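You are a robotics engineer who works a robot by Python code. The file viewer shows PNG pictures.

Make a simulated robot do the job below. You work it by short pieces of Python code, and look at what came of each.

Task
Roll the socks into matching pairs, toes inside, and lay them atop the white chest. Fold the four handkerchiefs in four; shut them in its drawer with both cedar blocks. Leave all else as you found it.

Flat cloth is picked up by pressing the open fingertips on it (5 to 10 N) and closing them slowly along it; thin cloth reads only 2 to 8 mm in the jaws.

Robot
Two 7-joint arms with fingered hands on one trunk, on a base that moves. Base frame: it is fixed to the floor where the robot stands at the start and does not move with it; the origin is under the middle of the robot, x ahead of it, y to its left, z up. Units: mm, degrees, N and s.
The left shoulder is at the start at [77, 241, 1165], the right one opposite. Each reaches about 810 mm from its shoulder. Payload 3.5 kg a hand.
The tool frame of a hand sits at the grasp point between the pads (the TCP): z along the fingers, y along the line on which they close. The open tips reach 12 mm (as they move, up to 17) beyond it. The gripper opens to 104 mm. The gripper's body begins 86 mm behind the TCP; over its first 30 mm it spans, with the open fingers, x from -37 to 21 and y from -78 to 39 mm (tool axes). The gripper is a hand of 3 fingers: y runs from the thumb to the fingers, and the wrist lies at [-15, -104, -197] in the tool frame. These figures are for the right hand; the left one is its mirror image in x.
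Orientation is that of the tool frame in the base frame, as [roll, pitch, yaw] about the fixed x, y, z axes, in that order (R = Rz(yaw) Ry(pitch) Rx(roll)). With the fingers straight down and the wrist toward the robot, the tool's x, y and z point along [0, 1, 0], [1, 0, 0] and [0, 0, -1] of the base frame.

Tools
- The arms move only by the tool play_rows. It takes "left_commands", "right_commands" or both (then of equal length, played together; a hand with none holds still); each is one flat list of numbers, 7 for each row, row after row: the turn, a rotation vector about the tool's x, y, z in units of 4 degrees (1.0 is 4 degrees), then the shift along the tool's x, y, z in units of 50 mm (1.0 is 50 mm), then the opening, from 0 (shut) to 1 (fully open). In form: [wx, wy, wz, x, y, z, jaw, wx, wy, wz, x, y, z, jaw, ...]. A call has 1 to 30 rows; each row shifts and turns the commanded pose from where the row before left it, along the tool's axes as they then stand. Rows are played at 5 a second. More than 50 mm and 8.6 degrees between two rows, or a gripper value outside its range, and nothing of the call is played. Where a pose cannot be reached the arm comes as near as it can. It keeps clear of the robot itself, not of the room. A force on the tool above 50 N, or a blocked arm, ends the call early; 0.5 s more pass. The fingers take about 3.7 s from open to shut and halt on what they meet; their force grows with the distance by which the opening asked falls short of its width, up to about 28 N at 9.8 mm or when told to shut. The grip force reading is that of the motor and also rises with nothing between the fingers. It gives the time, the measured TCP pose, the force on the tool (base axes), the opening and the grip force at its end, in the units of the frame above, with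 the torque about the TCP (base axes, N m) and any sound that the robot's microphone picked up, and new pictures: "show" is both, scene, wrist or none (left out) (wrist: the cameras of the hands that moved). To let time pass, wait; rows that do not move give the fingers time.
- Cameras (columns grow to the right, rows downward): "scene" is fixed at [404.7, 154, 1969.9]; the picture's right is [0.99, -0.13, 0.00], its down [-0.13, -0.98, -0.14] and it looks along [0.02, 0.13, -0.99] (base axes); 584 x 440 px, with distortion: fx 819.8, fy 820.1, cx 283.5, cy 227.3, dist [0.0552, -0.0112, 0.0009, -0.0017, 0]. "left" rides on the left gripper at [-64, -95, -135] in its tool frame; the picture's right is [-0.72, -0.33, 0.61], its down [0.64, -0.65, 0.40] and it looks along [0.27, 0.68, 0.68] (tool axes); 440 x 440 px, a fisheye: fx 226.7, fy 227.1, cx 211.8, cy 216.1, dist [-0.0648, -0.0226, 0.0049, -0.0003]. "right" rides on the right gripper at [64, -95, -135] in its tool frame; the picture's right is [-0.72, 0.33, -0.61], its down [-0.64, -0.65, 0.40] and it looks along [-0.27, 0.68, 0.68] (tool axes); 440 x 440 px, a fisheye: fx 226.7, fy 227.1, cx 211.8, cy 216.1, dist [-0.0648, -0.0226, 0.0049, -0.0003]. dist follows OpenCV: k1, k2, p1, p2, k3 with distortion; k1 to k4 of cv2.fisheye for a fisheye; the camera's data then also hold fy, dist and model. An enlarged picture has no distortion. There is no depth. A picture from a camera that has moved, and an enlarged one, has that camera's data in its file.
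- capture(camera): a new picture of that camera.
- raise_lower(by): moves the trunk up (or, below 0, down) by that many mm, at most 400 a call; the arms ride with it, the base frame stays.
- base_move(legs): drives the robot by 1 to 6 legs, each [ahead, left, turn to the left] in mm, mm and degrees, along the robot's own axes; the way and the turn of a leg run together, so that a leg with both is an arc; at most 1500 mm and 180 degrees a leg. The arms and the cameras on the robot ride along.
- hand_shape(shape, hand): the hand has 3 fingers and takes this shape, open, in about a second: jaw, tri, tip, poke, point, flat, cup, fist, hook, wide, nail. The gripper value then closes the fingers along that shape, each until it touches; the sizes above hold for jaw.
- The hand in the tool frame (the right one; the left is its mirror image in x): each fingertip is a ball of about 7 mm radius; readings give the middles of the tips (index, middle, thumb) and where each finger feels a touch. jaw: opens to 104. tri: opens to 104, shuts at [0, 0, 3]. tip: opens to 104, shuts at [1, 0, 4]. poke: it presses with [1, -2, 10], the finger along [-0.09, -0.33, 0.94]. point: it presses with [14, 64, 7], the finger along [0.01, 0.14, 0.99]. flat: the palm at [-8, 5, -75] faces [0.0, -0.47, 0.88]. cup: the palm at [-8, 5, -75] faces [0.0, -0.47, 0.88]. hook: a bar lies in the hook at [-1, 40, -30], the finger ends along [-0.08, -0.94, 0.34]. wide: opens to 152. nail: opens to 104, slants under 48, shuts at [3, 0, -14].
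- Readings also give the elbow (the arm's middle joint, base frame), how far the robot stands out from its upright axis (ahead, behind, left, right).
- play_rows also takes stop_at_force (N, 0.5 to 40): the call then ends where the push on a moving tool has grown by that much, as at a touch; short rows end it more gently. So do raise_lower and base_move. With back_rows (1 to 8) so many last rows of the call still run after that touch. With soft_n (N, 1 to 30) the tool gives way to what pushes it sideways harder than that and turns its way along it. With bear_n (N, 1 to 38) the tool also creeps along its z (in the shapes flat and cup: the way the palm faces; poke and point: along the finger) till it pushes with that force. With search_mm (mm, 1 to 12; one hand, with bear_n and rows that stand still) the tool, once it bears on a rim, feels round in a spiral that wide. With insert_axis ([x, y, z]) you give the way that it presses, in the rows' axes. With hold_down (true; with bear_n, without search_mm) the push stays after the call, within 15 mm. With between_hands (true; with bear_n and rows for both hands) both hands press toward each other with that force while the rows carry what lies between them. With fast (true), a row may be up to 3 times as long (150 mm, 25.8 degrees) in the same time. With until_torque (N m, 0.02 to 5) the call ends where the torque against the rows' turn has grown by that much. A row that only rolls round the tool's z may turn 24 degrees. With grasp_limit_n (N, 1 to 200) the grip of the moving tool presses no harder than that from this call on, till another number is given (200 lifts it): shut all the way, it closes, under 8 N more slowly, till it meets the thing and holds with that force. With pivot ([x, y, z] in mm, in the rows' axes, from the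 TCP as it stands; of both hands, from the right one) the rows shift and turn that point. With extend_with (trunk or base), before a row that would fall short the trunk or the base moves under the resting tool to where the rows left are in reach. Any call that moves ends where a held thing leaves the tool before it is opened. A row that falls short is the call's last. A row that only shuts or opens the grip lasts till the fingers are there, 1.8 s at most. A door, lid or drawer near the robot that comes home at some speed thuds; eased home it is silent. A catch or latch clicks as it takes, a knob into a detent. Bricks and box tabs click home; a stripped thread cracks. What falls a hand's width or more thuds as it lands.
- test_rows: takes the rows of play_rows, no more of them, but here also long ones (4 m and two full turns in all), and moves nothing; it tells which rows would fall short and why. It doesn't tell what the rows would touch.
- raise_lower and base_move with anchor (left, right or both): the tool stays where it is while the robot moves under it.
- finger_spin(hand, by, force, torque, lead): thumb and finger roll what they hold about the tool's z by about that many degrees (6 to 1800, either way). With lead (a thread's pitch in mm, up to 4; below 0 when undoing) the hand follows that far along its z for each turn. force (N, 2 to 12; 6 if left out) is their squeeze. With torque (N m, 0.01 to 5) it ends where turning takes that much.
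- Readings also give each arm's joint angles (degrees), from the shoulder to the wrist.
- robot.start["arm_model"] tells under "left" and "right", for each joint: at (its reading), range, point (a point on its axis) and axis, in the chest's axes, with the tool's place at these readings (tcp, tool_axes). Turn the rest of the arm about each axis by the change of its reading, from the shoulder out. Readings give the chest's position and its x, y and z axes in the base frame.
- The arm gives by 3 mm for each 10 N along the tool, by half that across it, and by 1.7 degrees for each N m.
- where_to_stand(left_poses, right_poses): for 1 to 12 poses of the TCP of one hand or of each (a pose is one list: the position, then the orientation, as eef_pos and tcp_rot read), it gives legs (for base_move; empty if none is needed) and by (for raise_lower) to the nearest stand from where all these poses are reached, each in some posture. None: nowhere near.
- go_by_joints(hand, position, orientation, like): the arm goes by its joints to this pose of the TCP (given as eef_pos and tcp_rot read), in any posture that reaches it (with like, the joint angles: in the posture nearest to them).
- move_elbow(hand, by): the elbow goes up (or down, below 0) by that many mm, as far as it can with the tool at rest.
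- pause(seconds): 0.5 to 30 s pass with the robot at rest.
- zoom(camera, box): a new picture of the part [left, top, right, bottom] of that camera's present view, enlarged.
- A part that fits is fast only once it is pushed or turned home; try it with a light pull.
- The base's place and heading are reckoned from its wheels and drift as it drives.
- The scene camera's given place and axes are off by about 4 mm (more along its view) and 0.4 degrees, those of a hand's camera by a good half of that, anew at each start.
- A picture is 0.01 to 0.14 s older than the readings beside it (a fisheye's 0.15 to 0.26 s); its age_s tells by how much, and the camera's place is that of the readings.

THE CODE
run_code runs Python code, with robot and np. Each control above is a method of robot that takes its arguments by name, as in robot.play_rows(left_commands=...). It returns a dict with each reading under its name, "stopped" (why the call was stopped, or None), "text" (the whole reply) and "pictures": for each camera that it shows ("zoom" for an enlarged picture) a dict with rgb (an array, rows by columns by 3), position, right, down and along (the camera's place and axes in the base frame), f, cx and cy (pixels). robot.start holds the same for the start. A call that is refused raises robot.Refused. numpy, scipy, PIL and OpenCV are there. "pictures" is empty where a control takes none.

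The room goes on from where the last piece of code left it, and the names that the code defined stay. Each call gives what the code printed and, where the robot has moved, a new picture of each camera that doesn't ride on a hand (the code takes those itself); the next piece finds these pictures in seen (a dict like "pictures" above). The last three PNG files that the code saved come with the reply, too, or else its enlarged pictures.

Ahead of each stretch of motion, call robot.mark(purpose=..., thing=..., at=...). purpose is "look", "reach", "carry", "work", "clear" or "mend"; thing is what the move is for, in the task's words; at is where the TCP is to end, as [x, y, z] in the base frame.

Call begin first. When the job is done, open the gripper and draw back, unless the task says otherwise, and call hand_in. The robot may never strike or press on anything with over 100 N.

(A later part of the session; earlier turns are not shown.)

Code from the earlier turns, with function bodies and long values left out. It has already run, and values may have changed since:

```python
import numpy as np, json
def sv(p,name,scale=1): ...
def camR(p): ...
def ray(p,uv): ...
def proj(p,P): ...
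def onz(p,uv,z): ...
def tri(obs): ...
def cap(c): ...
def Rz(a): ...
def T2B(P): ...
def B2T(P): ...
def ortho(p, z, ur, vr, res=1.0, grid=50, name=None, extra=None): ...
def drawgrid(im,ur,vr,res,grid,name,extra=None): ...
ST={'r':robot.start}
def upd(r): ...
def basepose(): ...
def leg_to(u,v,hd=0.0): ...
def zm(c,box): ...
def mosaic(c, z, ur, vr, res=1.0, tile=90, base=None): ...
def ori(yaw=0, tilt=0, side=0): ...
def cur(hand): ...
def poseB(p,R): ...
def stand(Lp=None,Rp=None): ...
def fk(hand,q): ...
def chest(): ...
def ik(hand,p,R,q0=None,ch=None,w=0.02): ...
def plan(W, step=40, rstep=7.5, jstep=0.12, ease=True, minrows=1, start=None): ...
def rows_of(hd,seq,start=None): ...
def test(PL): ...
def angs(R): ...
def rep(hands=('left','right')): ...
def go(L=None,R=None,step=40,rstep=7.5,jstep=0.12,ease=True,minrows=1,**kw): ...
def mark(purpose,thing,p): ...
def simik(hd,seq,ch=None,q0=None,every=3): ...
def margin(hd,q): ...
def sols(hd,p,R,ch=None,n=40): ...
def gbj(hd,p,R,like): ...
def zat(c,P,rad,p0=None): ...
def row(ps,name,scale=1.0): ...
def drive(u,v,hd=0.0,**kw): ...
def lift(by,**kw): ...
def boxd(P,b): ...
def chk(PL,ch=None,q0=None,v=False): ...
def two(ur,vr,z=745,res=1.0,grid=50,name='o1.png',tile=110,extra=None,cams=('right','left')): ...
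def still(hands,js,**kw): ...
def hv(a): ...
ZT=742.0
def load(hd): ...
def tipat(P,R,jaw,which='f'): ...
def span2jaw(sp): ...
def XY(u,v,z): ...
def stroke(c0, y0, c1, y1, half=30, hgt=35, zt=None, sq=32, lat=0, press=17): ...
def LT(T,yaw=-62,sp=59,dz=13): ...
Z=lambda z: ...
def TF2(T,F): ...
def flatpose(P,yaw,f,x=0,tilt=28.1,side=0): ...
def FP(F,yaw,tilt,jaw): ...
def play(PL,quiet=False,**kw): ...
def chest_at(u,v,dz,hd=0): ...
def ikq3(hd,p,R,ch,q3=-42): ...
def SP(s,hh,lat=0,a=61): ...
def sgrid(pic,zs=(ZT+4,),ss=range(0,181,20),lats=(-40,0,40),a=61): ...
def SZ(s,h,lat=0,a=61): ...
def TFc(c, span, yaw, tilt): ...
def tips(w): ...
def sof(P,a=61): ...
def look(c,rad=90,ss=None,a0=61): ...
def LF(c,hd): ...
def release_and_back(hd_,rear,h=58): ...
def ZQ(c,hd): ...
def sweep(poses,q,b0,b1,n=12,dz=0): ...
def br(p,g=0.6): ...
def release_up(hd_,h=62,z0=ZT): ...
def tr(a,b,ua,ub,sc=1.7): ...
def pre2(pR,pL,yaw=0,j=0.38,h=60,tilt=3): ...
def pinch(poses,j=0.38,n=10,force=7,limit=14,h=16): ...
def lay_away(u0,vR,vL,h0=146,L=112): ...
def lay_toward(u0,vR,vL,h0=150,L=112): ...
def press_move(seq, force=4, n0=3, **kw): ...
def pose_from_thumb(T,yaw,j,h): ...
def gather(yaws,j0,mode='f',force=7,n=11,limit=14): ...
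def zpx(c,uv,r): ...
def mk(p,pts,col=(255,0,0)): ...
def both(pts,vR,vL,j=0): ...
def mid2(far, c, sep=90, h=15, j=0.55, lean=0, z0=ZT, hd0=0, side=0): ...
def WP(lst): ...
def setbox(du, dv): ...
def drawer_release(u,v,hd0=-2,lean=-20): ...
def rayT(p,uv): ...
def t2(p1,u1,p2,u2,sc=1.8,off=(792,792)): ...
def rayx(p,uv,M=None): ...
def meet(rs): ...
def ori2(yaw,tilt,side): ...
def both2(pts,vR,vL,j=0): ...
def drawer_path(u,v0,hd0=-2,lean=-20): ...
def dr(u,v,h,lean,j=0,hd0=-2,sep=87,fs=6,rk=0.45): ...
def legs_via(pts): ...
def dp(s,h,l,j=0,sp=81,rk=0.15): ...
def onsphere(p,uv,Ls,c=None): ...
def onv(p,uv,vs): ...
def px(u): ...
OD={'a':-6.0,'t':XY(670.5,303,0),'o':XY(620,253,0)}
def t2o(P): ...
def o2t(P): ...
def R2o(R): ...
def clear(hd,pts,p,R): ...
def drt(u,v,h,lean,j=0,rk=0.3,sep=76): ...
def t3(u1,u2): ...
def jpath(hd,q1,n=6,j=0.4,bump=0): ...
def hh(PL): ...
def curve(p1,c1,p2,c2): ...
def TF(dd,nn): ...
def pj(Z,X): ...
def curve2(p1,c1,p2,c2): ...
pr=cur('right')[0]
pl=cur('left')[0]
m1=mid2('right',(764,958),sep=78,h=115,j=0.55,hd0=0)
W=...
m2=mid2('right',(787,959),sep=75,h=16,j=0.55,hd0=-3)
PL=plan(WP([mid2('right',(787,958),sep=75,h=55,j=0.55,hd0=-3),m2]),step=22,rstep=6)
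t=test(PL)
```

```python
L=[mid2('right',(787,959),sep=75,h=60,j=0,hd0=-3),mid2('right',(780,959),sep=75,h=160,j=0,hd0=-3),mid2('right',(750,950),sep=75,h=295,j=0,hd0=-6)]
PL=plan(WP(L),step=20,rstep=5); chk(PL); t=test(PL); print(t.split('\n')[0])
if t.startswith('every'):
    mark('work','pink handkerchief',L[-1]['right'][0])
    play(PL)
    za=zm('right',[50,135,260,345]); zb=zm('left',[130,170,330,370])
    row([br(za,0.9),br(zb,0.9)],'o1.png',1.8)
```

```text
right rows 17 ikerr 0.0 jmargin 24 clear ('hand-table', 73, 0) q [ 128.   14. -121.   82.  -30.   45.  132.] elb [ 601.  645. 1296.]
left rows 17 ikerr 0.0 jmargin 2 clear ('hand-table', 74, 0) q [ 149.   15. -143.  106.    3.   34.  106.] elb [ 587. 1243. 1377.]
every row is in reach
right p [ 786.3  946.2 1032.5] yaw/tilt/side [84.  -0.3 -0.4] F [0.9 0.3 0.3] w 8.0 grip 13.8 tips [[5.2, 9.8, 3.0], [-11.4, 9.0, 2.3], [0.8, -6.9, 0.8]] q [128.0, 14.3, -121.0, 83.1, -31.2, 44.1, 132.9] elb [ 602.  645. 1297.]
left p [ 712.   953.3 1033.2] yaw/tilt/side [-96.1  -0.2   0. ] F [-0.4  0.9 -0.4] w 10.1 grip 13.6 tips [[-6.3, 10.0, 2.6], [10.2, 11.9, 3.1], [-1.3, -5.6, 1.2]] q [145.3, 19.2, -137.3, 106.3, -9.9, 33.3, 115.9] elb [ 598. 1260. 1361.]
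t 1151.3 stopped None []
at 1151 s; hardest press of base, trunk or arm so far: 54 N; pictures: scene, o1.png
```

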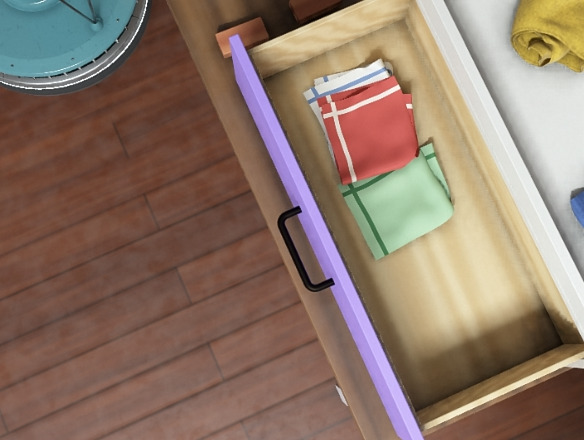

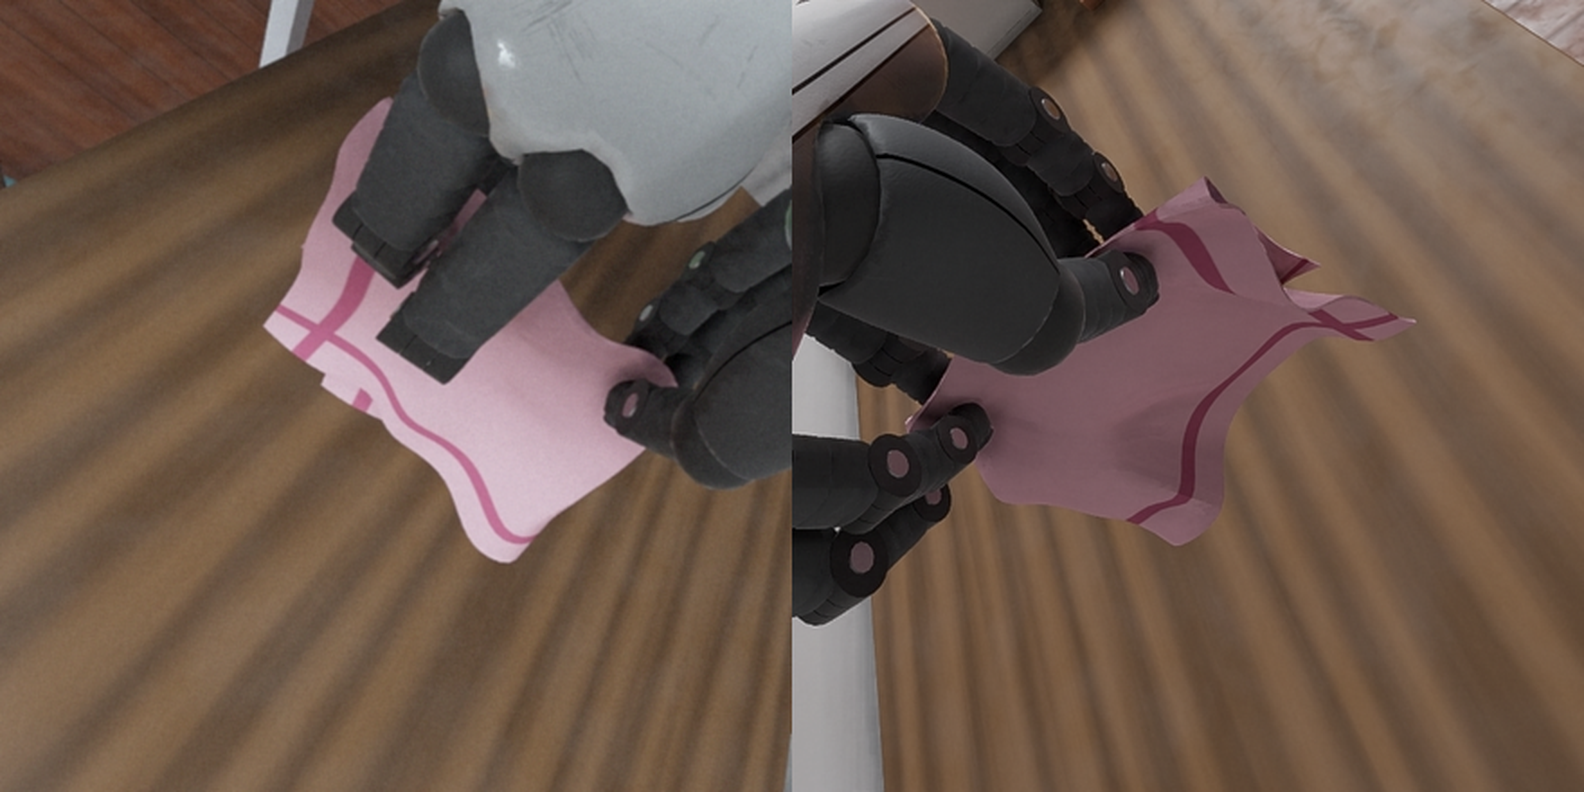

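```python
poses={hd:(*cur(hd),0) for hd in ('right','left')}
q={hd:np.array(ST['r'][hd+'_joint angles'],float) for hd in ('right','left')}
sweep(poses,q,(280.4,961.5,-4.4),(185,600,-4.4))
sweep(poses,q,(280.4,961.5,-4.4),(160,215,-4.4))
lg=legs_via([(185,600,-4.4),(160,215,-4.4)]); print(lg)
mark('carry','pink handkerchief',XY(666,200,1033))
r=upd(robot.base_move(legs=lg)); print(r['stopped'],B2T([*basepose()[:2],0]),basepose()[2]-16); rep(['right','left'])
two((470,770),(-50,350),z=778,res=0.5,name='o1.png')
```

```text
right sweep ('hand-chest', 211, np.float64(1.0)) end [ 691.  585. 1032.]
left sweep ('hand-chest', 275, np.float64(1.0)) end [ 617.  592. 1033.]
right sweep ('hand-chest', 125, np.float64(0.73)) end [ 666.  200. 1032.]
left sweep ('hand-chest', 161, np.float64(0.82)) end [ 592.  207. 1033.]
[[-67.46224188995151, -367.694982496858, 0.0], [4.610507023152174, -385.7832853105347, 0.0]]
None [152.86 205.11   0.  ] -5.6
right p [ 656.9  181.8 1032.5] yaw/tilt/side [83.  -0.3 -0.4] F [0.6 0.7 0.5] w 8.0 grip 13.8 tips [[5.2, 9.8, 3.0], [-11.4, 9.0, 2.3], [0.8, -6.9, 0.8]] q [128.0, 14.2, -120.9, 82.9, -31.2, 44.2, 132.9] elb [ 467. -116. 1296.]
left p [ 582.5  189.7 1033.2] yaw/tilt/side [-97.1  -0.2   0. ] F [ 0.   0.4 -0.4] w 10.1 grip 13.9 tips [[-6.3, 10.0, 2.6], [10.2, 11.9, 3.1], [-1.3, -5.6, 1.2]] q [145.4, 19.2, -137.3, 106.3, -9.8, 33.3, 115.9] elb [ 475.  498. 1361.]
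t 1156.2 stopped None []
at 1158 s; hardest press of base, trunk or arm so far: 54 N; pictures: scene, o1.png
```

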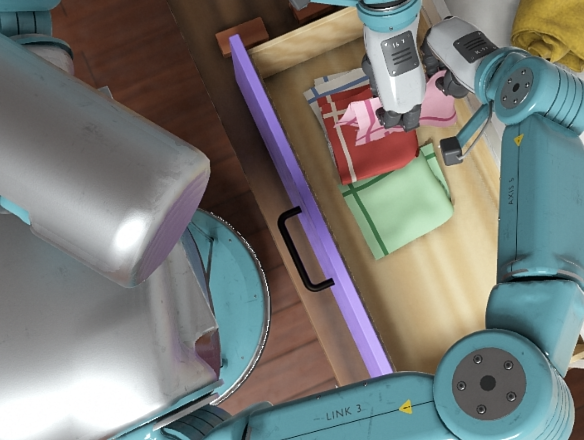

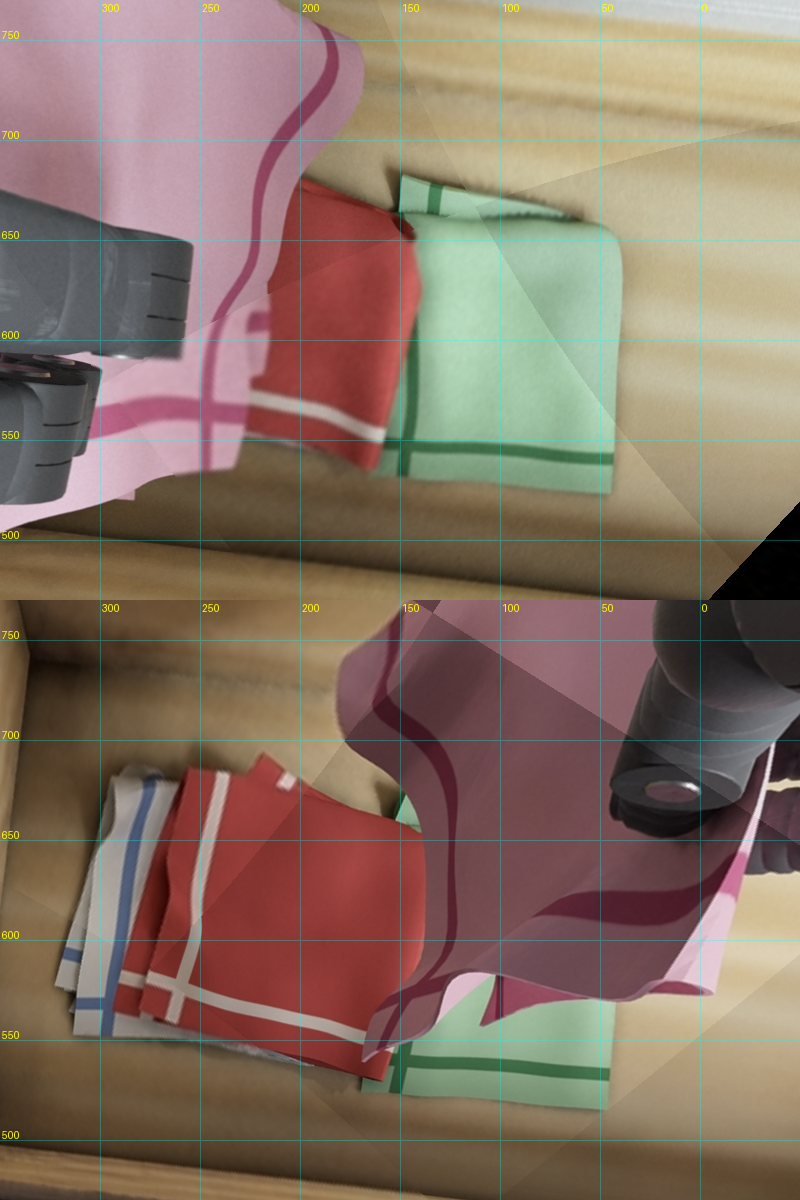

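```python
OD.update(a=-7.0,t=XY(603,87,0),o=XY(520,46,0))
print([o2t(cur(h)[0]).round(0) for h in ('right','left')])
U0,V0=675,232
down=[(-6,205,0),(0,155,0),(10,128,-3),(30,111,-6),(62,92,-10),(97,66,-15),(124,43,-18),(138,32,-20)]
Wp=[drt(U0,V0-s,h,l,sep=79) for s,h,l in down]
PL=plan(WP(Wp),step=18,rstep=5); chk(PL); t=test(PL); print(t.split('\n')[0])
```

```text
[array([ 722.,  238., 1032.]), array([ 648.,  237., 1033.])]
right rows 20 ikerr 0.0 jmargin 16 clear ('fore2-chest', 16, 19) q [  96.   39. -122.   91.  -43.   26.  102.] elb [ 435. -236. 1138.]
left rows 20 ikerr 0.0 jmargin 2 clear ('cam-front', 22, 19) q [ 110.  -21. -138.   72.  -47.   32.  156.] elb [ 511.  286. 1196.]
every row is in reach
at 1158 s; hardest press of base, trunk or arm so far: 54 N; pictures: scene
```

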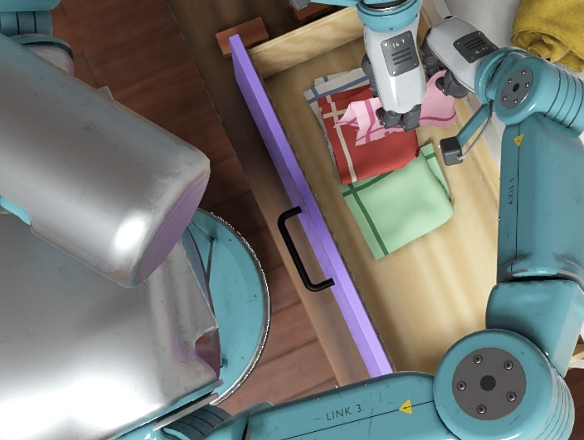

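```python
U0,V0=674,248
down=[(0,205,0),(0,156,0),(12,130,-3),(36,115,-6),(74,96,-10),(113,68,-15),(141,44,-18),(156,32,-20)]
Wp=[drt(U0,V0-s,h,l,sep=79) for s,h,l in down]
PL=plan(WP(Wp),step=17,rstep=5); chk(PL); t=test(PL); print(t.split('\n')[0])
if t.startswith('every'):
    mark('carry','pink handkerchief',Wp[-1]['right'][0])
    play(PL)
    a=cap('right'); b=cap('left'); row([br(a,0.8),br(b,0.7)],'o2.png',1.8)
```

```text
right rows 22 ikerr 0.0 jmargin 16 clear ('fore2-chest', 17, 21) q [  96.   40. -122.   91.  -43.   26.  102.] elb [ 434. -237. 1138.]
left rows 22 ikerr 0.0 jmargin 2 clear ('cam-front', 22, 21) q [ 109.  -21. -137.   71.  -48.   32.  157.] elb [ 511.  286. 1194.]
every row is in reach
right p [630.   37.5 798.3] yaw/tilt/side [82.9  5.8 -5.7] F [-0.4  0.6  1.1] w 8.0 grip 13.8 tips [[5.4, 8.8, 3.0], [-11.4, 9.0, 2.3], [1.2, -6.4, 0.1]] q [96.5, 39.7, -121.7, 91.2, -43.4, 25.9, 102.7] elb [ 435. -237. 1139.]
left p [552.   46.5 798.1] yaw/tilt/side [-97.1 -19.8  -0.1] F [1.  1.3 0. ] w 10.1 grip 13.9 tips [[-6.3, 10.0, 2.6], [10.2, 11.9, 3.1], [0.6, -5.2, 1.0]] q [111.5, -23.1, -140.4, 71.1, -39.9, 29.8, 151.7] elb [ 505.  278. 1201.]
t 1162.9 stopped None []
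at 1163 s; hardest press of base, trunk or arm so far: 54 N; pictures: scene, o2.png
```

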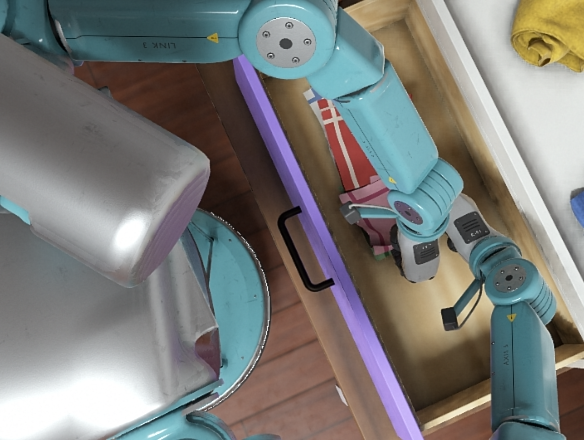

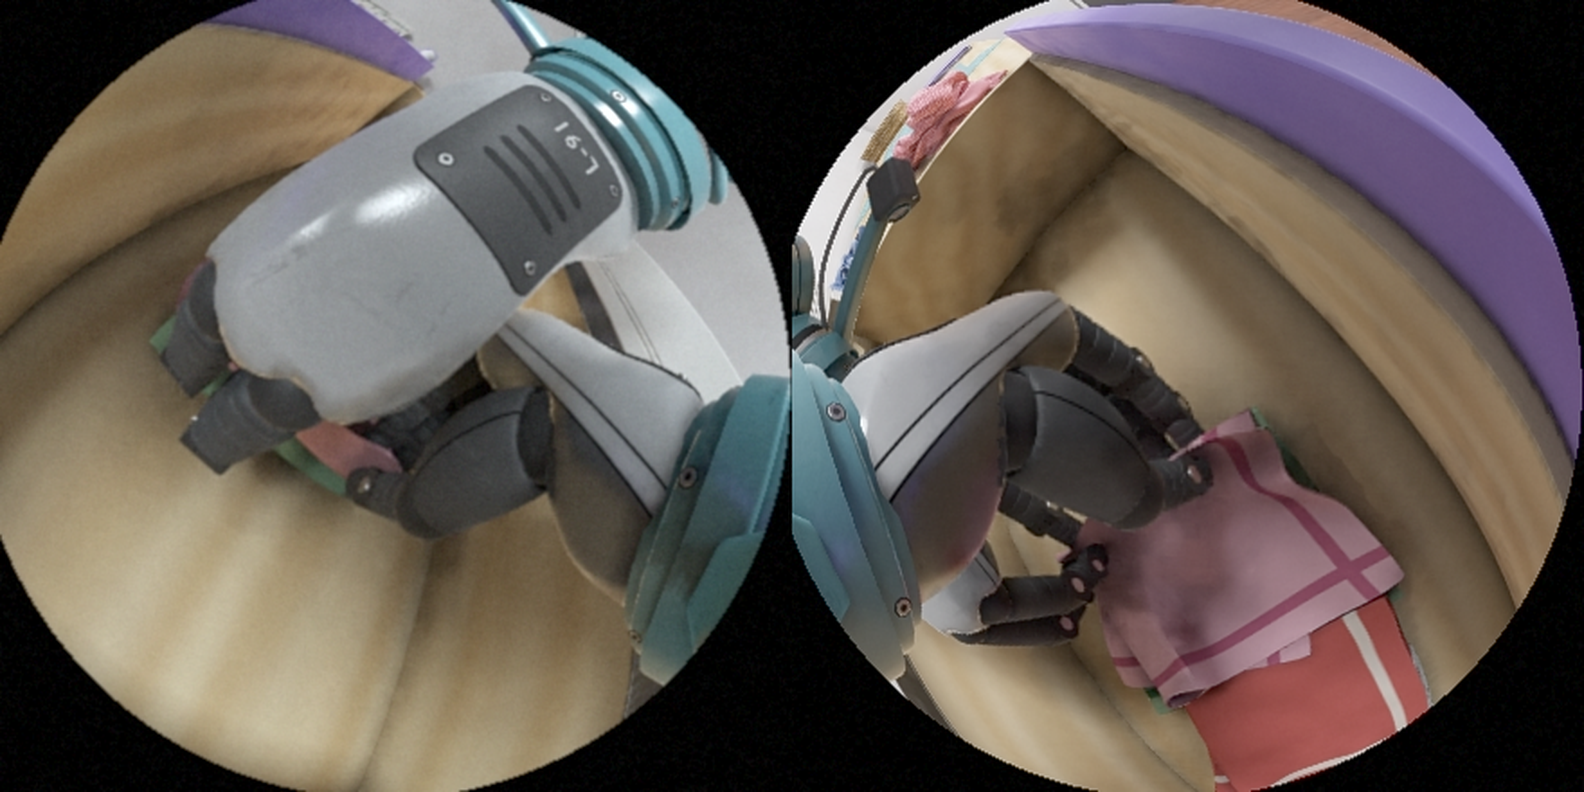

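```python
rel=[(167,31,-20,0.24),(181,49,-15,0.3),(178,120,-6,0.3),(160,215,0,0.3)]
Wp=[drt(U0-(4 if h>100 else 0),V0-s,h,l,j,sep=79) for s,h,l,j in rel]
PL=plan(WP(Wp),step=24,rstep=5,jstep=0.055); chk(PL); t=test(PL); print(t.split('\n')[0])
if t.startswith('every'):
    mark('clear','pink handkerchief',Wp[-1]['right'][0])
    play(PL)
    a=cap('right'); b=cap('left'); row([br(a,0.8),br(b,0.8)],'o2.png',1.8)
    two((480,740),(-50,350),z=785,res=0.45,name='o1.png')
```

```text
right rows 15 ikerr 0.0 jmargin 18 clear ('fore2-chest', 17, 0) q [ 128.   41. -127.  104.  -44.   39.  125.] elb [ 407. -242. 1268.]
left rows 15 ikerr 0.0 jmargin 2 clear ('cam-front', 21, 2) q [ 125.    2. -117.   94.  -48.   29.  157.] elb [ 526.  399. 1286.]
every row is in reach
right p [625.4  33.5 980.7] yaw/tilt/side [83.3  0.1 -6.4] F [0.  0.1 0.2] w 30.4 grip 0.1 tips [[6.4, 21.9, 4.4], [-11.9, 23.1, 3.7], [-0.9, -23.2, 2.7]] q [128.4, 41.4, -127.2, 104.1, -44.6, 38.6, 124.5] elb [ 406. -243. 1267.]
left p [546.5  43.6 981.4] yaw/tilt/side [-96.8  -0.2   0. ] F [-0.4  0.  -0.2] w 30.8 grip 0.0 tips [[-5.9, 23.6, 4.1], [10.7, 23.0, 3.5], [0.8, -23.2, 2.7]] q [117.2, 5.8, -107.8, 94.5, -64.8, 37.2, 167.2] elb [ 541.  414. 1250.]
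t 1166.4 stopped None []
at 1166 s; hardest press of base, trunk or arm so far: 54 N; pictures: scene, o2.png, o1.png
```

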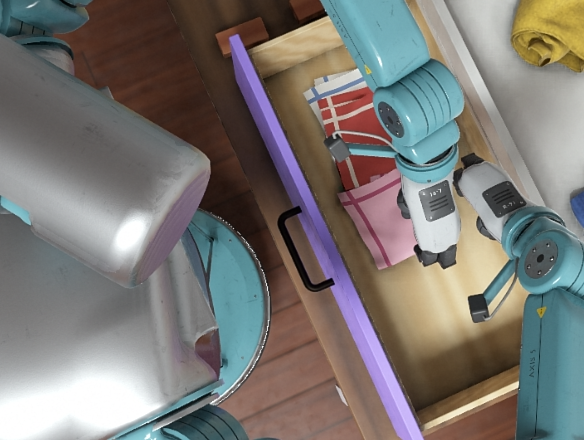

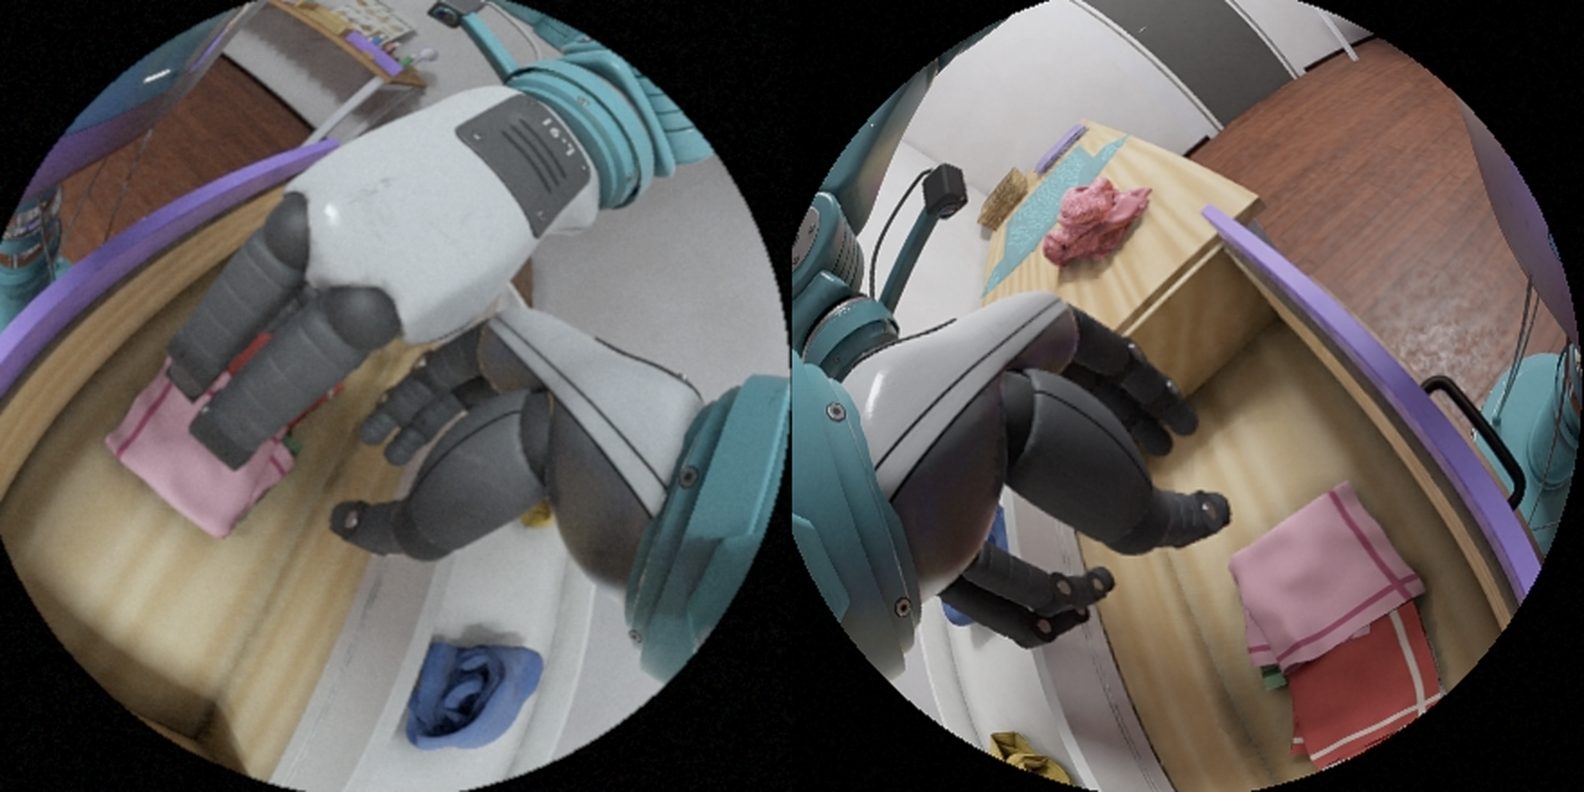

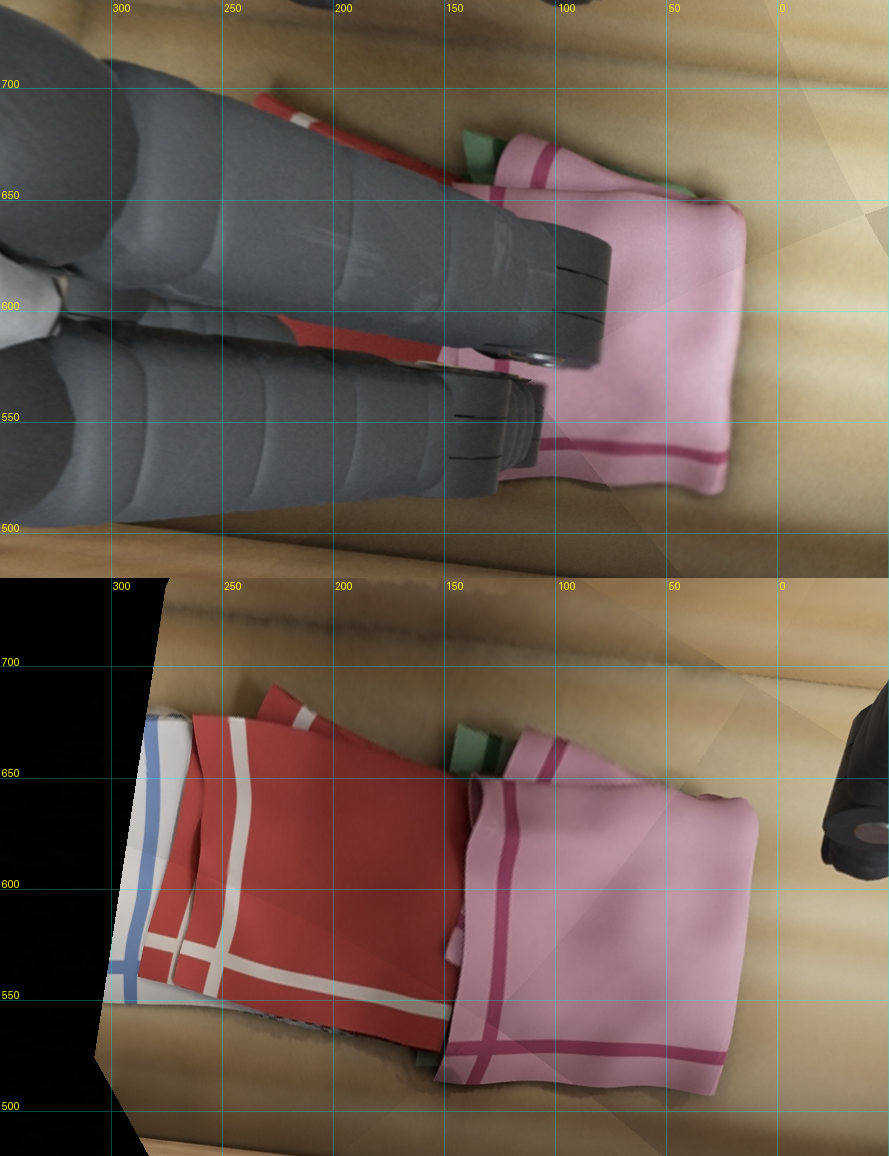

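```python
print('base true',o2t([*B2T([*basepose()[:2],0])[:2],0]).round(0))
qL=np.array([102,69,-99,128,75,-31,70.]); qR=np.array([110,60,-136,124,50,-46,65.])
for bt in ((90,120),(100,160),(120,140)):
    bo=t2o([*bt,0]); ch=chest_at(bo[0],bo[1],0,-7); print('base',bt,bo.round(0))
    for nm,hd,P,R in (('b1','left',(555,467,759),ori(0,0,-15)),('b2','left',(683,477,759),ori(0,0,-15)),('over','left',(620,440,970),ori(0,0,-15)),('p1','left',(692,5,783),ori(0,0,-15)),('p2','left',(692,-55,783),ori(0,0,-15)),
                      ('push0','right',(480,135,850),ori(45,20,0)),('push1','right',(730,135,850),ori(45,20,0)),('push0b','right',(480,135,850),ori(20,35,0)),('push1b','right',(730,135,850),ori(20,35,0))):
        q,e,pts=ik(hd,t2o(P),R2o(R),qL if hd=='left' else qR,ch); print('  ',nm,q.round(0),round(e,1),'m',round(margin(hd,q).min()),clear(hd,pts,t2o(P),R2o(R)))
```

```text
base true [219. 200.   0.]
base (90, 120) [ 15. 141.   0.]
   b1 [  74.   75. -105.  105.   35.  -20.   72.] 0.0 m 39 ('hand-front', 12)
   b2 [  80.   56. -105.   73.   87.  -18.   25.] 0.1 m 42 ('cam-sideL', 12)
   over [ 107.   75. -101.  111.   77.  -49.   46.] 0.0 m 33 ('hand-front', 115)
   p1 [  83.   -9. -109.   52.   48.  -45.   92.] 0.0 m 14 ('fore2-front', 12)
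   p2 [ 74. -21. -90.  33.  37. -46.  78.] 6.7 m 2 ('fore2-front', 7)
   push0 [  84.   31. -114.  131.   -1.  -59.   87.] 0.0 m 13 ('hand-front', 44)
   push1 [  94.   17. -115.   73.   38.  -11.   60.] 0.0 m 32 ('cam-front', 26)
   push0b [  75.   16. -122.  129.  -23.  -99.  106.] 0.0 m 15 ('hand-front', 74)
   push1b [  84.   16. -111.   84.  -11.  -50.  109.] 0.0 m 36 ('fore2-front', -21)
base (100, 160) [ 30. 180.   0.]
   b1 [  71.   73. -102.  112.   25.  -27.   83.] 0.0 m 32 ('hand-front', 12)
   b2 [  85.   54. -112.   81.   64.  -18.   54.] 0.0 m 35 ('cam-sideL', 12)
   over [ 108.   72. -102.  117.   70.  -51.   57.] 0.0 m 27 ('hand-front', 115)
   p1 [  82.  -17. -110.   43.   51.  -44.   90.] 0.0 m 6 ('fore2-front', 12)
   p2 [ 73. -21. -90.  38.  31. -46.  84.] 27.0 m 2 ('fore2-front', 0)
   push0 [  83.   40. -116.  136.   -5.  -56.   85.] 0.0 m 8 ('hand-front', 44)
   push1 [  94.   25. -114.   79.   36.  -11.   59.] 0.0 m 33 ('cam-front', 26)
   push0b [  73.   25. -124.  134.  -29.  -98.  104.] 0.0 m 10 ('hand-front', 74)
   push1b [  83.   24. -110.   91.  -14.  -50.  108.] 0.0 m 37 ('fore2-front', -21)
base (120, 140) [ 47. 157.   0.]
   b1 [  71.   78. -104.  113.   22.  -24.   84.] 0.0 m 31 ('hand-front', 12)
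   b2 [  85.   59. -113.   84.   63.  -17.   53.] 0.0 m 34 ('cam-sideL', 12)
   over [ 107.   78. -100.  120.   72.  -51.   54.] 0.0 m 24 ('hand-front', 115)
   p1 [  83.   -9. -108.   58.   43.  -50.   98.] 0.0 m 14 ('fore2-front', 12)
   p2 [ 72. -21. -90.  39.  32. -51.  84.] 5.7 m 2 ('fore2-front', 8)
   push0 [  82.   35. -116.  138.   -6.  -62.   87.] 0.0 m 6 ('hand-front', 44)
   push1 [  91.   25. -110.   84.   30.  -17.   63.] 0.0 m 37 ('cam-front', 26)
   push0b [  71.   19. -124.  134.  -29. -104.  103.] 0.0 m 10 ('fore-front', 67)
   push1b [  84.   21. -112.   94.  -13.  -55.  109.] 0.0 m 35 ('fore2-front', -21)
at 1166 s; hardest press of base, trunk or arm so far: 54 N; pictures: none, as the robot has not moved
```

```python
bo=t2o([90,100,0]); print(bo)
mark('reach','cedar blocks',t2o([683,477,830]))
drive(bo[0],bo[1],-7); rep(['right','left'])
s=ST['r']['pictures']['scene']
two((400,720),(-150,300),z=785,res=0.6,name='o1.png')
```

```text
[ 12.41 121.42   0.  ]
base [ 17.29 124.87] -7.0 stopped None
right p [485.3 -61.3 981. ] yaw/tilt/side [82.   0.1 -6.5] F [0.6 0.  0.9] w 30.4 grip 0.1 tips [[5.5, 23.9, 3.8], [-11.9, 23.1, 3.7], [-0.9, -23.2, 2.7]] q [128.5, 41.5, -127.2, 104.1, -44.6, 38.6, 124.4] elb [ 259. -332. 1268.]
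left p [406.9 -49.1 981.1] yaw/tilt/side [-98.2  -0.2   0. ] F [-0.3  0.6  0.2] w 30.8 grip 0.1 tips [[-5.9, 23.6, 4.1], [10.7, 23.0, 3.5], [0.8, -23.2, 2.7]] q [117.1, 5.8, -107.8, 94.4, -64.7, 37.3, 167.2] elb [ 410.  321. 1249.]
t 1168.1 stopped None []
at 1168 s; hardest press of base, trunk or arm so far: 54 N; pictures: scene, o1.png
```

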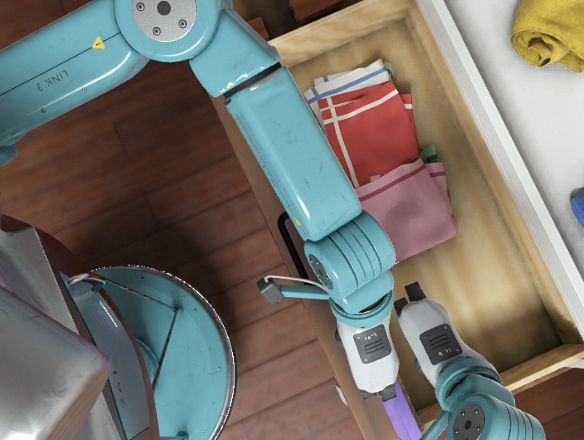

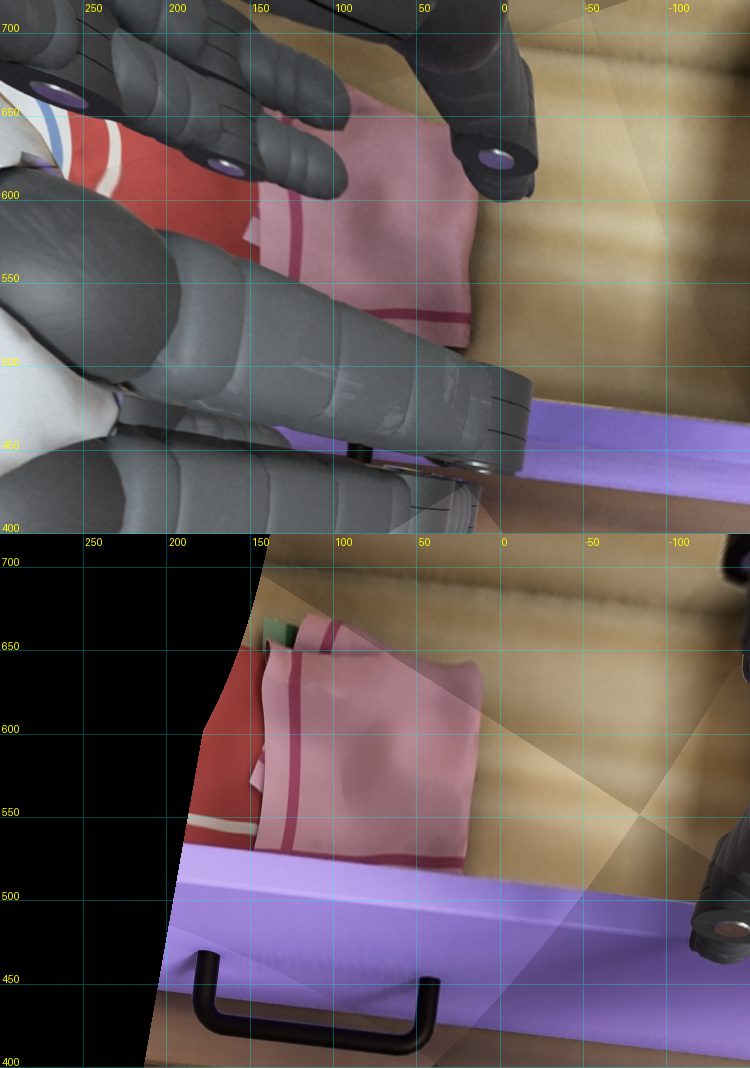

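```python
RB=R2o(ori(0,0,-15)); pre2=t2o([678,490,860])
q1,e,pts=ik('left',t2o([665,470,965]),R2o(ori(-10,0,-15)),np.array([107,70,-101,105,77,-40,46.])); print(q1.round(0),e)
JL=jpath('left',q1,n=6)
RP=R2o(ori(50,15,0)); pp=t2o([450,-150,940])
q2,e,pts=ik('right',pp,RP,np.array([100,55,-112,120,25,-35,70.])); print(q2.round(0),e)
JR=jpath('right',q2,n=6)
print([(o2t(p).round(0),angs(R).round(0)) for p,R,_ in JL]); print([(o2t(p).round(0),angs(R).round(0)) for p,R,_ in JR])
W={'left':[(p,R,j) for (p,R,_),j in zip(JL,(0.35,0.45,0.58,0.72,0.85,0.95))]+[(pre2,RB,1.0)],'right':[(p,R,j) for (p,R,_),j in zip(JR,(0.25,0.2,0.15,0.1,0.05,0.02))]+[(pp,RP,0.02)]}
PL=plan(W,step=38,rstep=7,jstep=0.06); chk(PL); print(test(PL).split('\n')[0]); print(hh(PL))
```

```text
[102.  69. -97.  88. 100. -48.  10.] 0.017975991026628252
[ 103.  101. -109.  142.   89.  -30.  -15.] 0.06362313784655427
[(array([ 546.,  -28., 1048.]), array([-94.,  23.,  -5.])), (array([ 644.,   18., 1109.]), array([-78.,  41.,  -5.])), (array([ 745.,  132., 1122.]), array([-53.,  46.,  -7.])), (array([ 789.,  280., 1079.]), array([-30.,  36.,  -9.])), (array([ 753.,  404., 1011.]), array([-17.,  18.,  -9.])), (array([665., 470., 965.]), array([-17.,   0., -15.]))]
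[(array([ 570.,    6., 1011.]), array([78., 22., -9.])), (array([ 583.,   -5., 1039.]), array([ 65.,  37., -10.])), (array([ 596.,  -47., 1040.]), array([ 50.,  41., -10.])), (array([ 583., -100., 1011.]), array([40., 36., -8.])), (array([ 532., -138.,  969.]), array([37., 25., -5.])), (array([ 450., -150.,  940.]), array([43., 15., -0.]))]
left rows 29 ikerr 0.1 jmargin 2 clear ('hand-sideL', 74, 28) q [ 115.   60. -138.   83.  110.  -18.   15.] elb [ 317.  582. 1190.]
right rows 29 ikerr 0.5 jmargin 2 clear ('hand-front', 94, 20) q [ 135.  105. -136.  142.   87.  -39.  -16.] elb [ -10. -415. 1112.]
every row is in reach
[3, -1, -5, -18, -31, -36, -14, 16, 43, 72, 110, 154, 199, 244, 294, 335, 367, 405, 443, 477, 503, 538, 568, 591, 599, 596, 593, 590, 587]
at 1168 s; hardest press of base, trunk or arm so far: 54 N; pictures: scene
```

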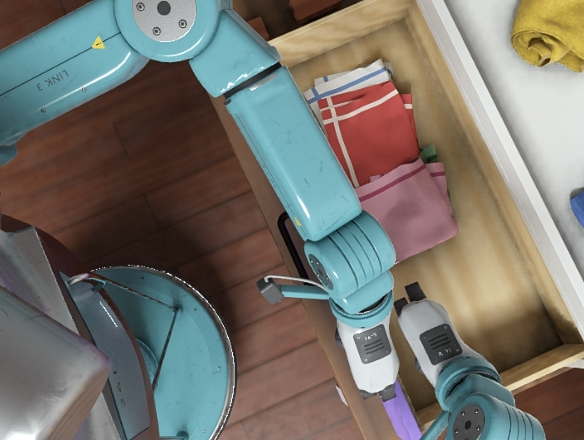

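```python
for vias in ([((505,80,1000),(-85,12,-8)),((540,200,1020),(-62,27,-20)),((600,330,1015),(-35,20,-22)),((660,450,965),(-8,5,-16))],
             [((505,80,1000),(-88,15,-5)),((560,190,1030),(-62,38,-12)),((630,320,1025),(-35,28,-15)),((665,450,965),(-8,6,-15))]):
    W={'left':[(t2o(P),R2o(ori(*o)),j) for (P,o),j in zip(vias,(0.4,0.55,0.75,0.95))]+[(pre2,RB,1.0)],
       'right':[(t2o([575,-50,985]),R2o(ori(87,3,-6)),0.25),(t2o([562,-100,990]),R2o(ori(83,8,-5)),0.2),(t2o([550,-140,992]),R2o(ori(78,14,-4)),0.1),(t2o([545,-160,992]),R2o(ori(75,18,-3)),0.03),(t2o([545,-162,992]),R2o(ori(75,18,-3)),0.02)]}
    PL=plan(W,step=38,rstep=7,jstep=0.06); chk(PL); print(test(PL).split('\n')[0]); print(hh(PL))
```

```text
left rows 21 ikerr 21.4 jmargin 2 clear ('hand-sideL', 74, 20) q [ 117.   57. -145.   80.  -41.   16.  170.] elb [ 326.  573. 1198.]
right rows 21 ikerr 0.0 jmargin 20 clear ('hand-front', 119, 12) q [ 128.   77. -127.  109.  -36.   47.  108.] elb [ 113. -423. 1193.]
left hand would fall short: row 15, 16, 17 (row 15: joint 3, 7 at its end (1 is at the shoulder); short by 37.0 mm and 7.0 degrees; another posture of the arm reaches the last pose; with extend_with the robot looks for a place from which the rows are in reach)
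[31, 48, 71, 99, 127, 157, 188, 222, 261, 306, 356, 405, 449, 493, 532, 563, 568, 576, 580, 583, 584]
left rows 23 ikerr 21.9 jmargin 2 clear ('hand-sideL', 74, 22) q [ 117.   57. -145.   80.  -41.   16.  170.] elb [ 326.  573. 1198.]
right rows 23 ikerr 0.0 jmargin 20 clear ('hand-front', 119, 14) q [ 128.   77. -127.  109.  -36.   47.  108.] elb [ 113. -423. 1193.]
left hand would fall short: row 15, 16, 17, 18 (row 15: joint 3, 7 at its end (1 is at the shoulder); short by 10.0 mm and 3.0 degrees; another posture of the arm reaches the last pose; with extend_with the robot looks for a place from which the rows are in reach)
[32, 49, 71, 96, 120, 143, 166, 190, 217, 250, 291, 339, 389, 432, 472, 510, 543, 560, 567, 574, 579, 582, 584]
at 1168 s; hardest press of base, trunk or arm so far: 54 N; pictures: scene
```

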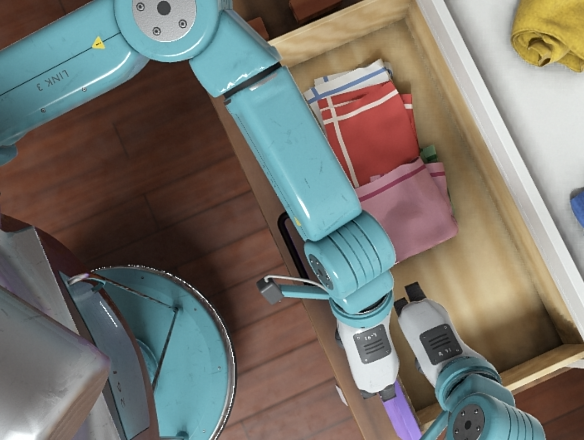

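```python
def jline(hd,q0,q1,ts):
    cp,cR=chest(); out=[]
    for t in ts:
        q=np.array(q0)*(1-t)+np.array(q1)*t; a,b,_=fk(hd,q); out.append((cR@a+cp,cR@b))
    return out
for P0,o0,qe in (((510,130,1000),(-85,12,-8),[112,60,-125,85,60,-30,60.]),((520,170,1000),(-80,15,-8),[107,70,-110,100,70,-35,50.])):
    p0,R0=t2o(P0),R2o(ori(*o0)); qa=None
    for p,R,_ in plan({'left':[(p0,R0,0.3)]})['left']: qa,e,_=ik('left',p,R,qa)
    pe,Re=t2o([665,460,965]),R2o(ori(-10,3,-15)); qb,e,_=ik('left',pe,Re,np.array(qe)); print(qa.round(0),qb.round(0))
    J=jline('left',qa,qb,(0.25,0.5,0.75)); print([(o2t(p).round(0),angs(R).round(0)) for p,R in J])
    W={'left':[(p0,R0,0.4)]+[(p,R,j) for (p,R),j in zip(J,(0.52,0.66,0.8))]+[(pe,Re,0.95),(pre2,RB,1.0)],
       'right':[(t2o([575,-55,985]),R2o(ori(87,3,-6)),0.25),(t2o([565,-95,990]),R2o(ori(83,8,-5)),0.2),(t2o([555,-125,992]),R2o(ori(80,12,-4)),0.12),(t2o([549,-148,992]),R2o(ori(77,16,-4)),0.06),(t2o([545,-160,992]),R2o(ori(75,18,-3)),0.03),(t2o([545,-162,992]),R2o(ori(75,18,-3)),0.02)]}
    PL=plan(W,step=38,rstep=7,jstep=0.06); chk(PL); t=test(PL); print(t.split('\n')[0]); print(min(hh(PL)))
    if t.startswith('every'): break
```

```text
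[ 110.   42. -103.  112.  -56.   38.  152.] [ 113.   70. -111.   93.  100.  -40.   14.]
[(array([ 594.,  133., 1077.]), array([-80.,  38.,  -8.])), (array([ 712.,  238., 1097.]), array([-50.,  45., -10.])), (array([ 742.,  385., 1034.]), array([-23.,  28., -10.]))]
left rows 28 ikerr 0.2 jmargin 2 clear ('hand-sideL', 74, 27) q [ 114.   60. -137.   83.  109.  -19.   16.] elb [ 316.  582. 1189.]
right rows 28 ikerr 0.0 jmargin 20 clear ('hand-front', 118, 19) q [ 128.   78. -126.  109.  -36.   47.  108.] elb [ 113. -423. 1192.]
every row is in reach
36
at 1168 s; hardest press of base, trunk or arm so far: 54 N; pictures: scene
```

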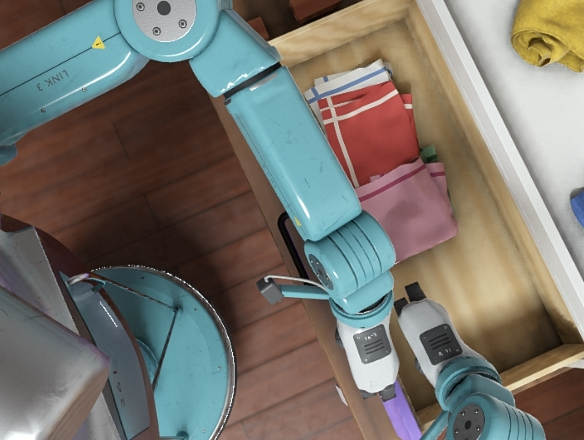

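```python
mark('reach','cedar block',pre2)
play(PL)
def twot(ur,vr,z,res=0.4,cams=('left',),name='o1.png'):
    two(ur,vr,z=z,res=res,cams=cams,name=name,grid=25)
twot((450,720),(330,500),765)
b=cap('left'); row([br(b,0.8)],'o2.png',1.8)
```

```text
left p [642.9 437.3 860.4] yaw/tilt/side [ -7.3  -0.1 -15.1] F [-0.6  0.7  0.5] w 98.3 grip 0.0 tips [[-6.3, 57.0, 3.1], [10.9, 58.3, 4.2], [-0.5, -58.6, 2.1]] q [104.4, 63.6, -121.4, 82.6, 100.4, -24.6, 18.4] elb [ 307.  591. 1166.]
right p [ 432.1 -194.   992. ] yaw/tilt/side [68.2 17.7 -2.9] F [ 0.5 -0.5  0.8] w 1.0 grip 0.0 tips [[5.5, 8.0, 4.0], [-11.1, 9.1, 3.9], [0.5, -9.2, 3.3]] q [127.0, 77.2, -125.6, 108.5, -36.6, 47.3, 108.2] elb [ 114. -422. 1194.]
t 1174.7 stopped None []
at 1175 s; hardest press of base, trunk or arm so far: 54 N; pictures: scene, o1.png, o2.png
```

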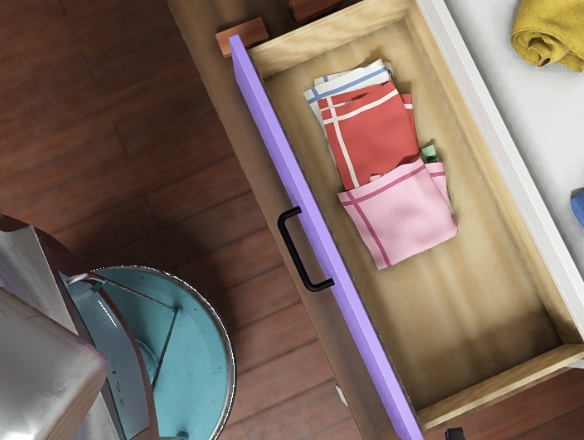

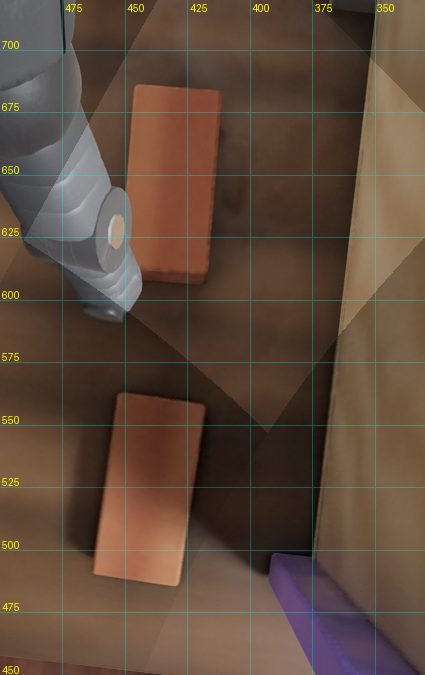

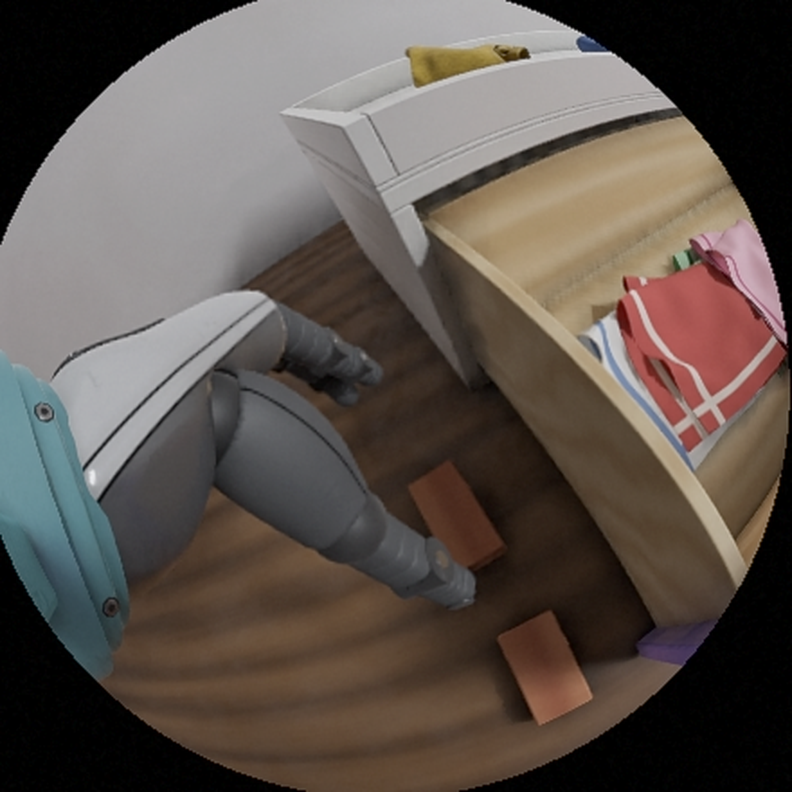

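```python
RG2=ori(-4.5,0,-15); G2=XY(650,431,757)
PL=plan({'left':[(G2+[0,8,40],RG2,1.0),(G2,RG2,0.92)]},step=20,rstep=5); chk(PL); t=test(PL); print(t.split('\n')[0])
if t.startswith('every'):
    mark('reach','cedar block',G2)
    play(PL)
    b=cap('left'); row([br(b,0.8)],'o1.png',1.8)
    if abs(B2T(ST['r']['left_force'])[2])<4:
        still(['left'],[0.8,0.7,0.6,0.55,0.55],grasp_limit_n=10)
        b=cap('left'); row([br(b,0.8)],'o2.png',1.8)
```

```text
left rows 7 ikerr 0.0 jmargin 25 clear ('cam-sideL', 15, 6) q [  88.   54. -120.   70.  105.  -12.   16.] elb [ 336.  558. 1115.]
every row is in reach
left p [650.5 431.2 756.4] yaw/tilt/side [ -4.1  -0.2 -14.9] F [-0.4  0.4  0. ] w 95.9 grip 0.0 tips [[-6.1, 54.9, 4.5], [11.3, 54.5, 4.1], [-0.5, -55.9, 2.6]] q [87.0, 54.4, -118.2, 69.7, 101.8, -12.7, 18.2] elb [ 335.  558. 1112.]
t 1176.6 stopped None []
left p [650.5 431.2 756.6] yaw/tilt/side [ -4.1  -0.2 -14.9] F [-0.4  0.2  0.3] w 70.7 grip 10.7 tips [[-5.8, 42.2, 3.9], [11.2, 43.1, 3.6], [-0.2, -42.9, 3.2]] q [87.0, 54.4, -118.3, 69.7, 101.7, -12.6, 18.3] elb [ 335.  558. 1113.]
t 1178.9 stopped None [('left_touch', [[-6.1, 37.5, 4.1], [11.3, 37.0, 4.5], [0.4, -38.8, 3.4]])]
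at 1179 s; hardest press of base, trunk or arm so far: 54 N; pictures: scene, o1.png, o2.png
```

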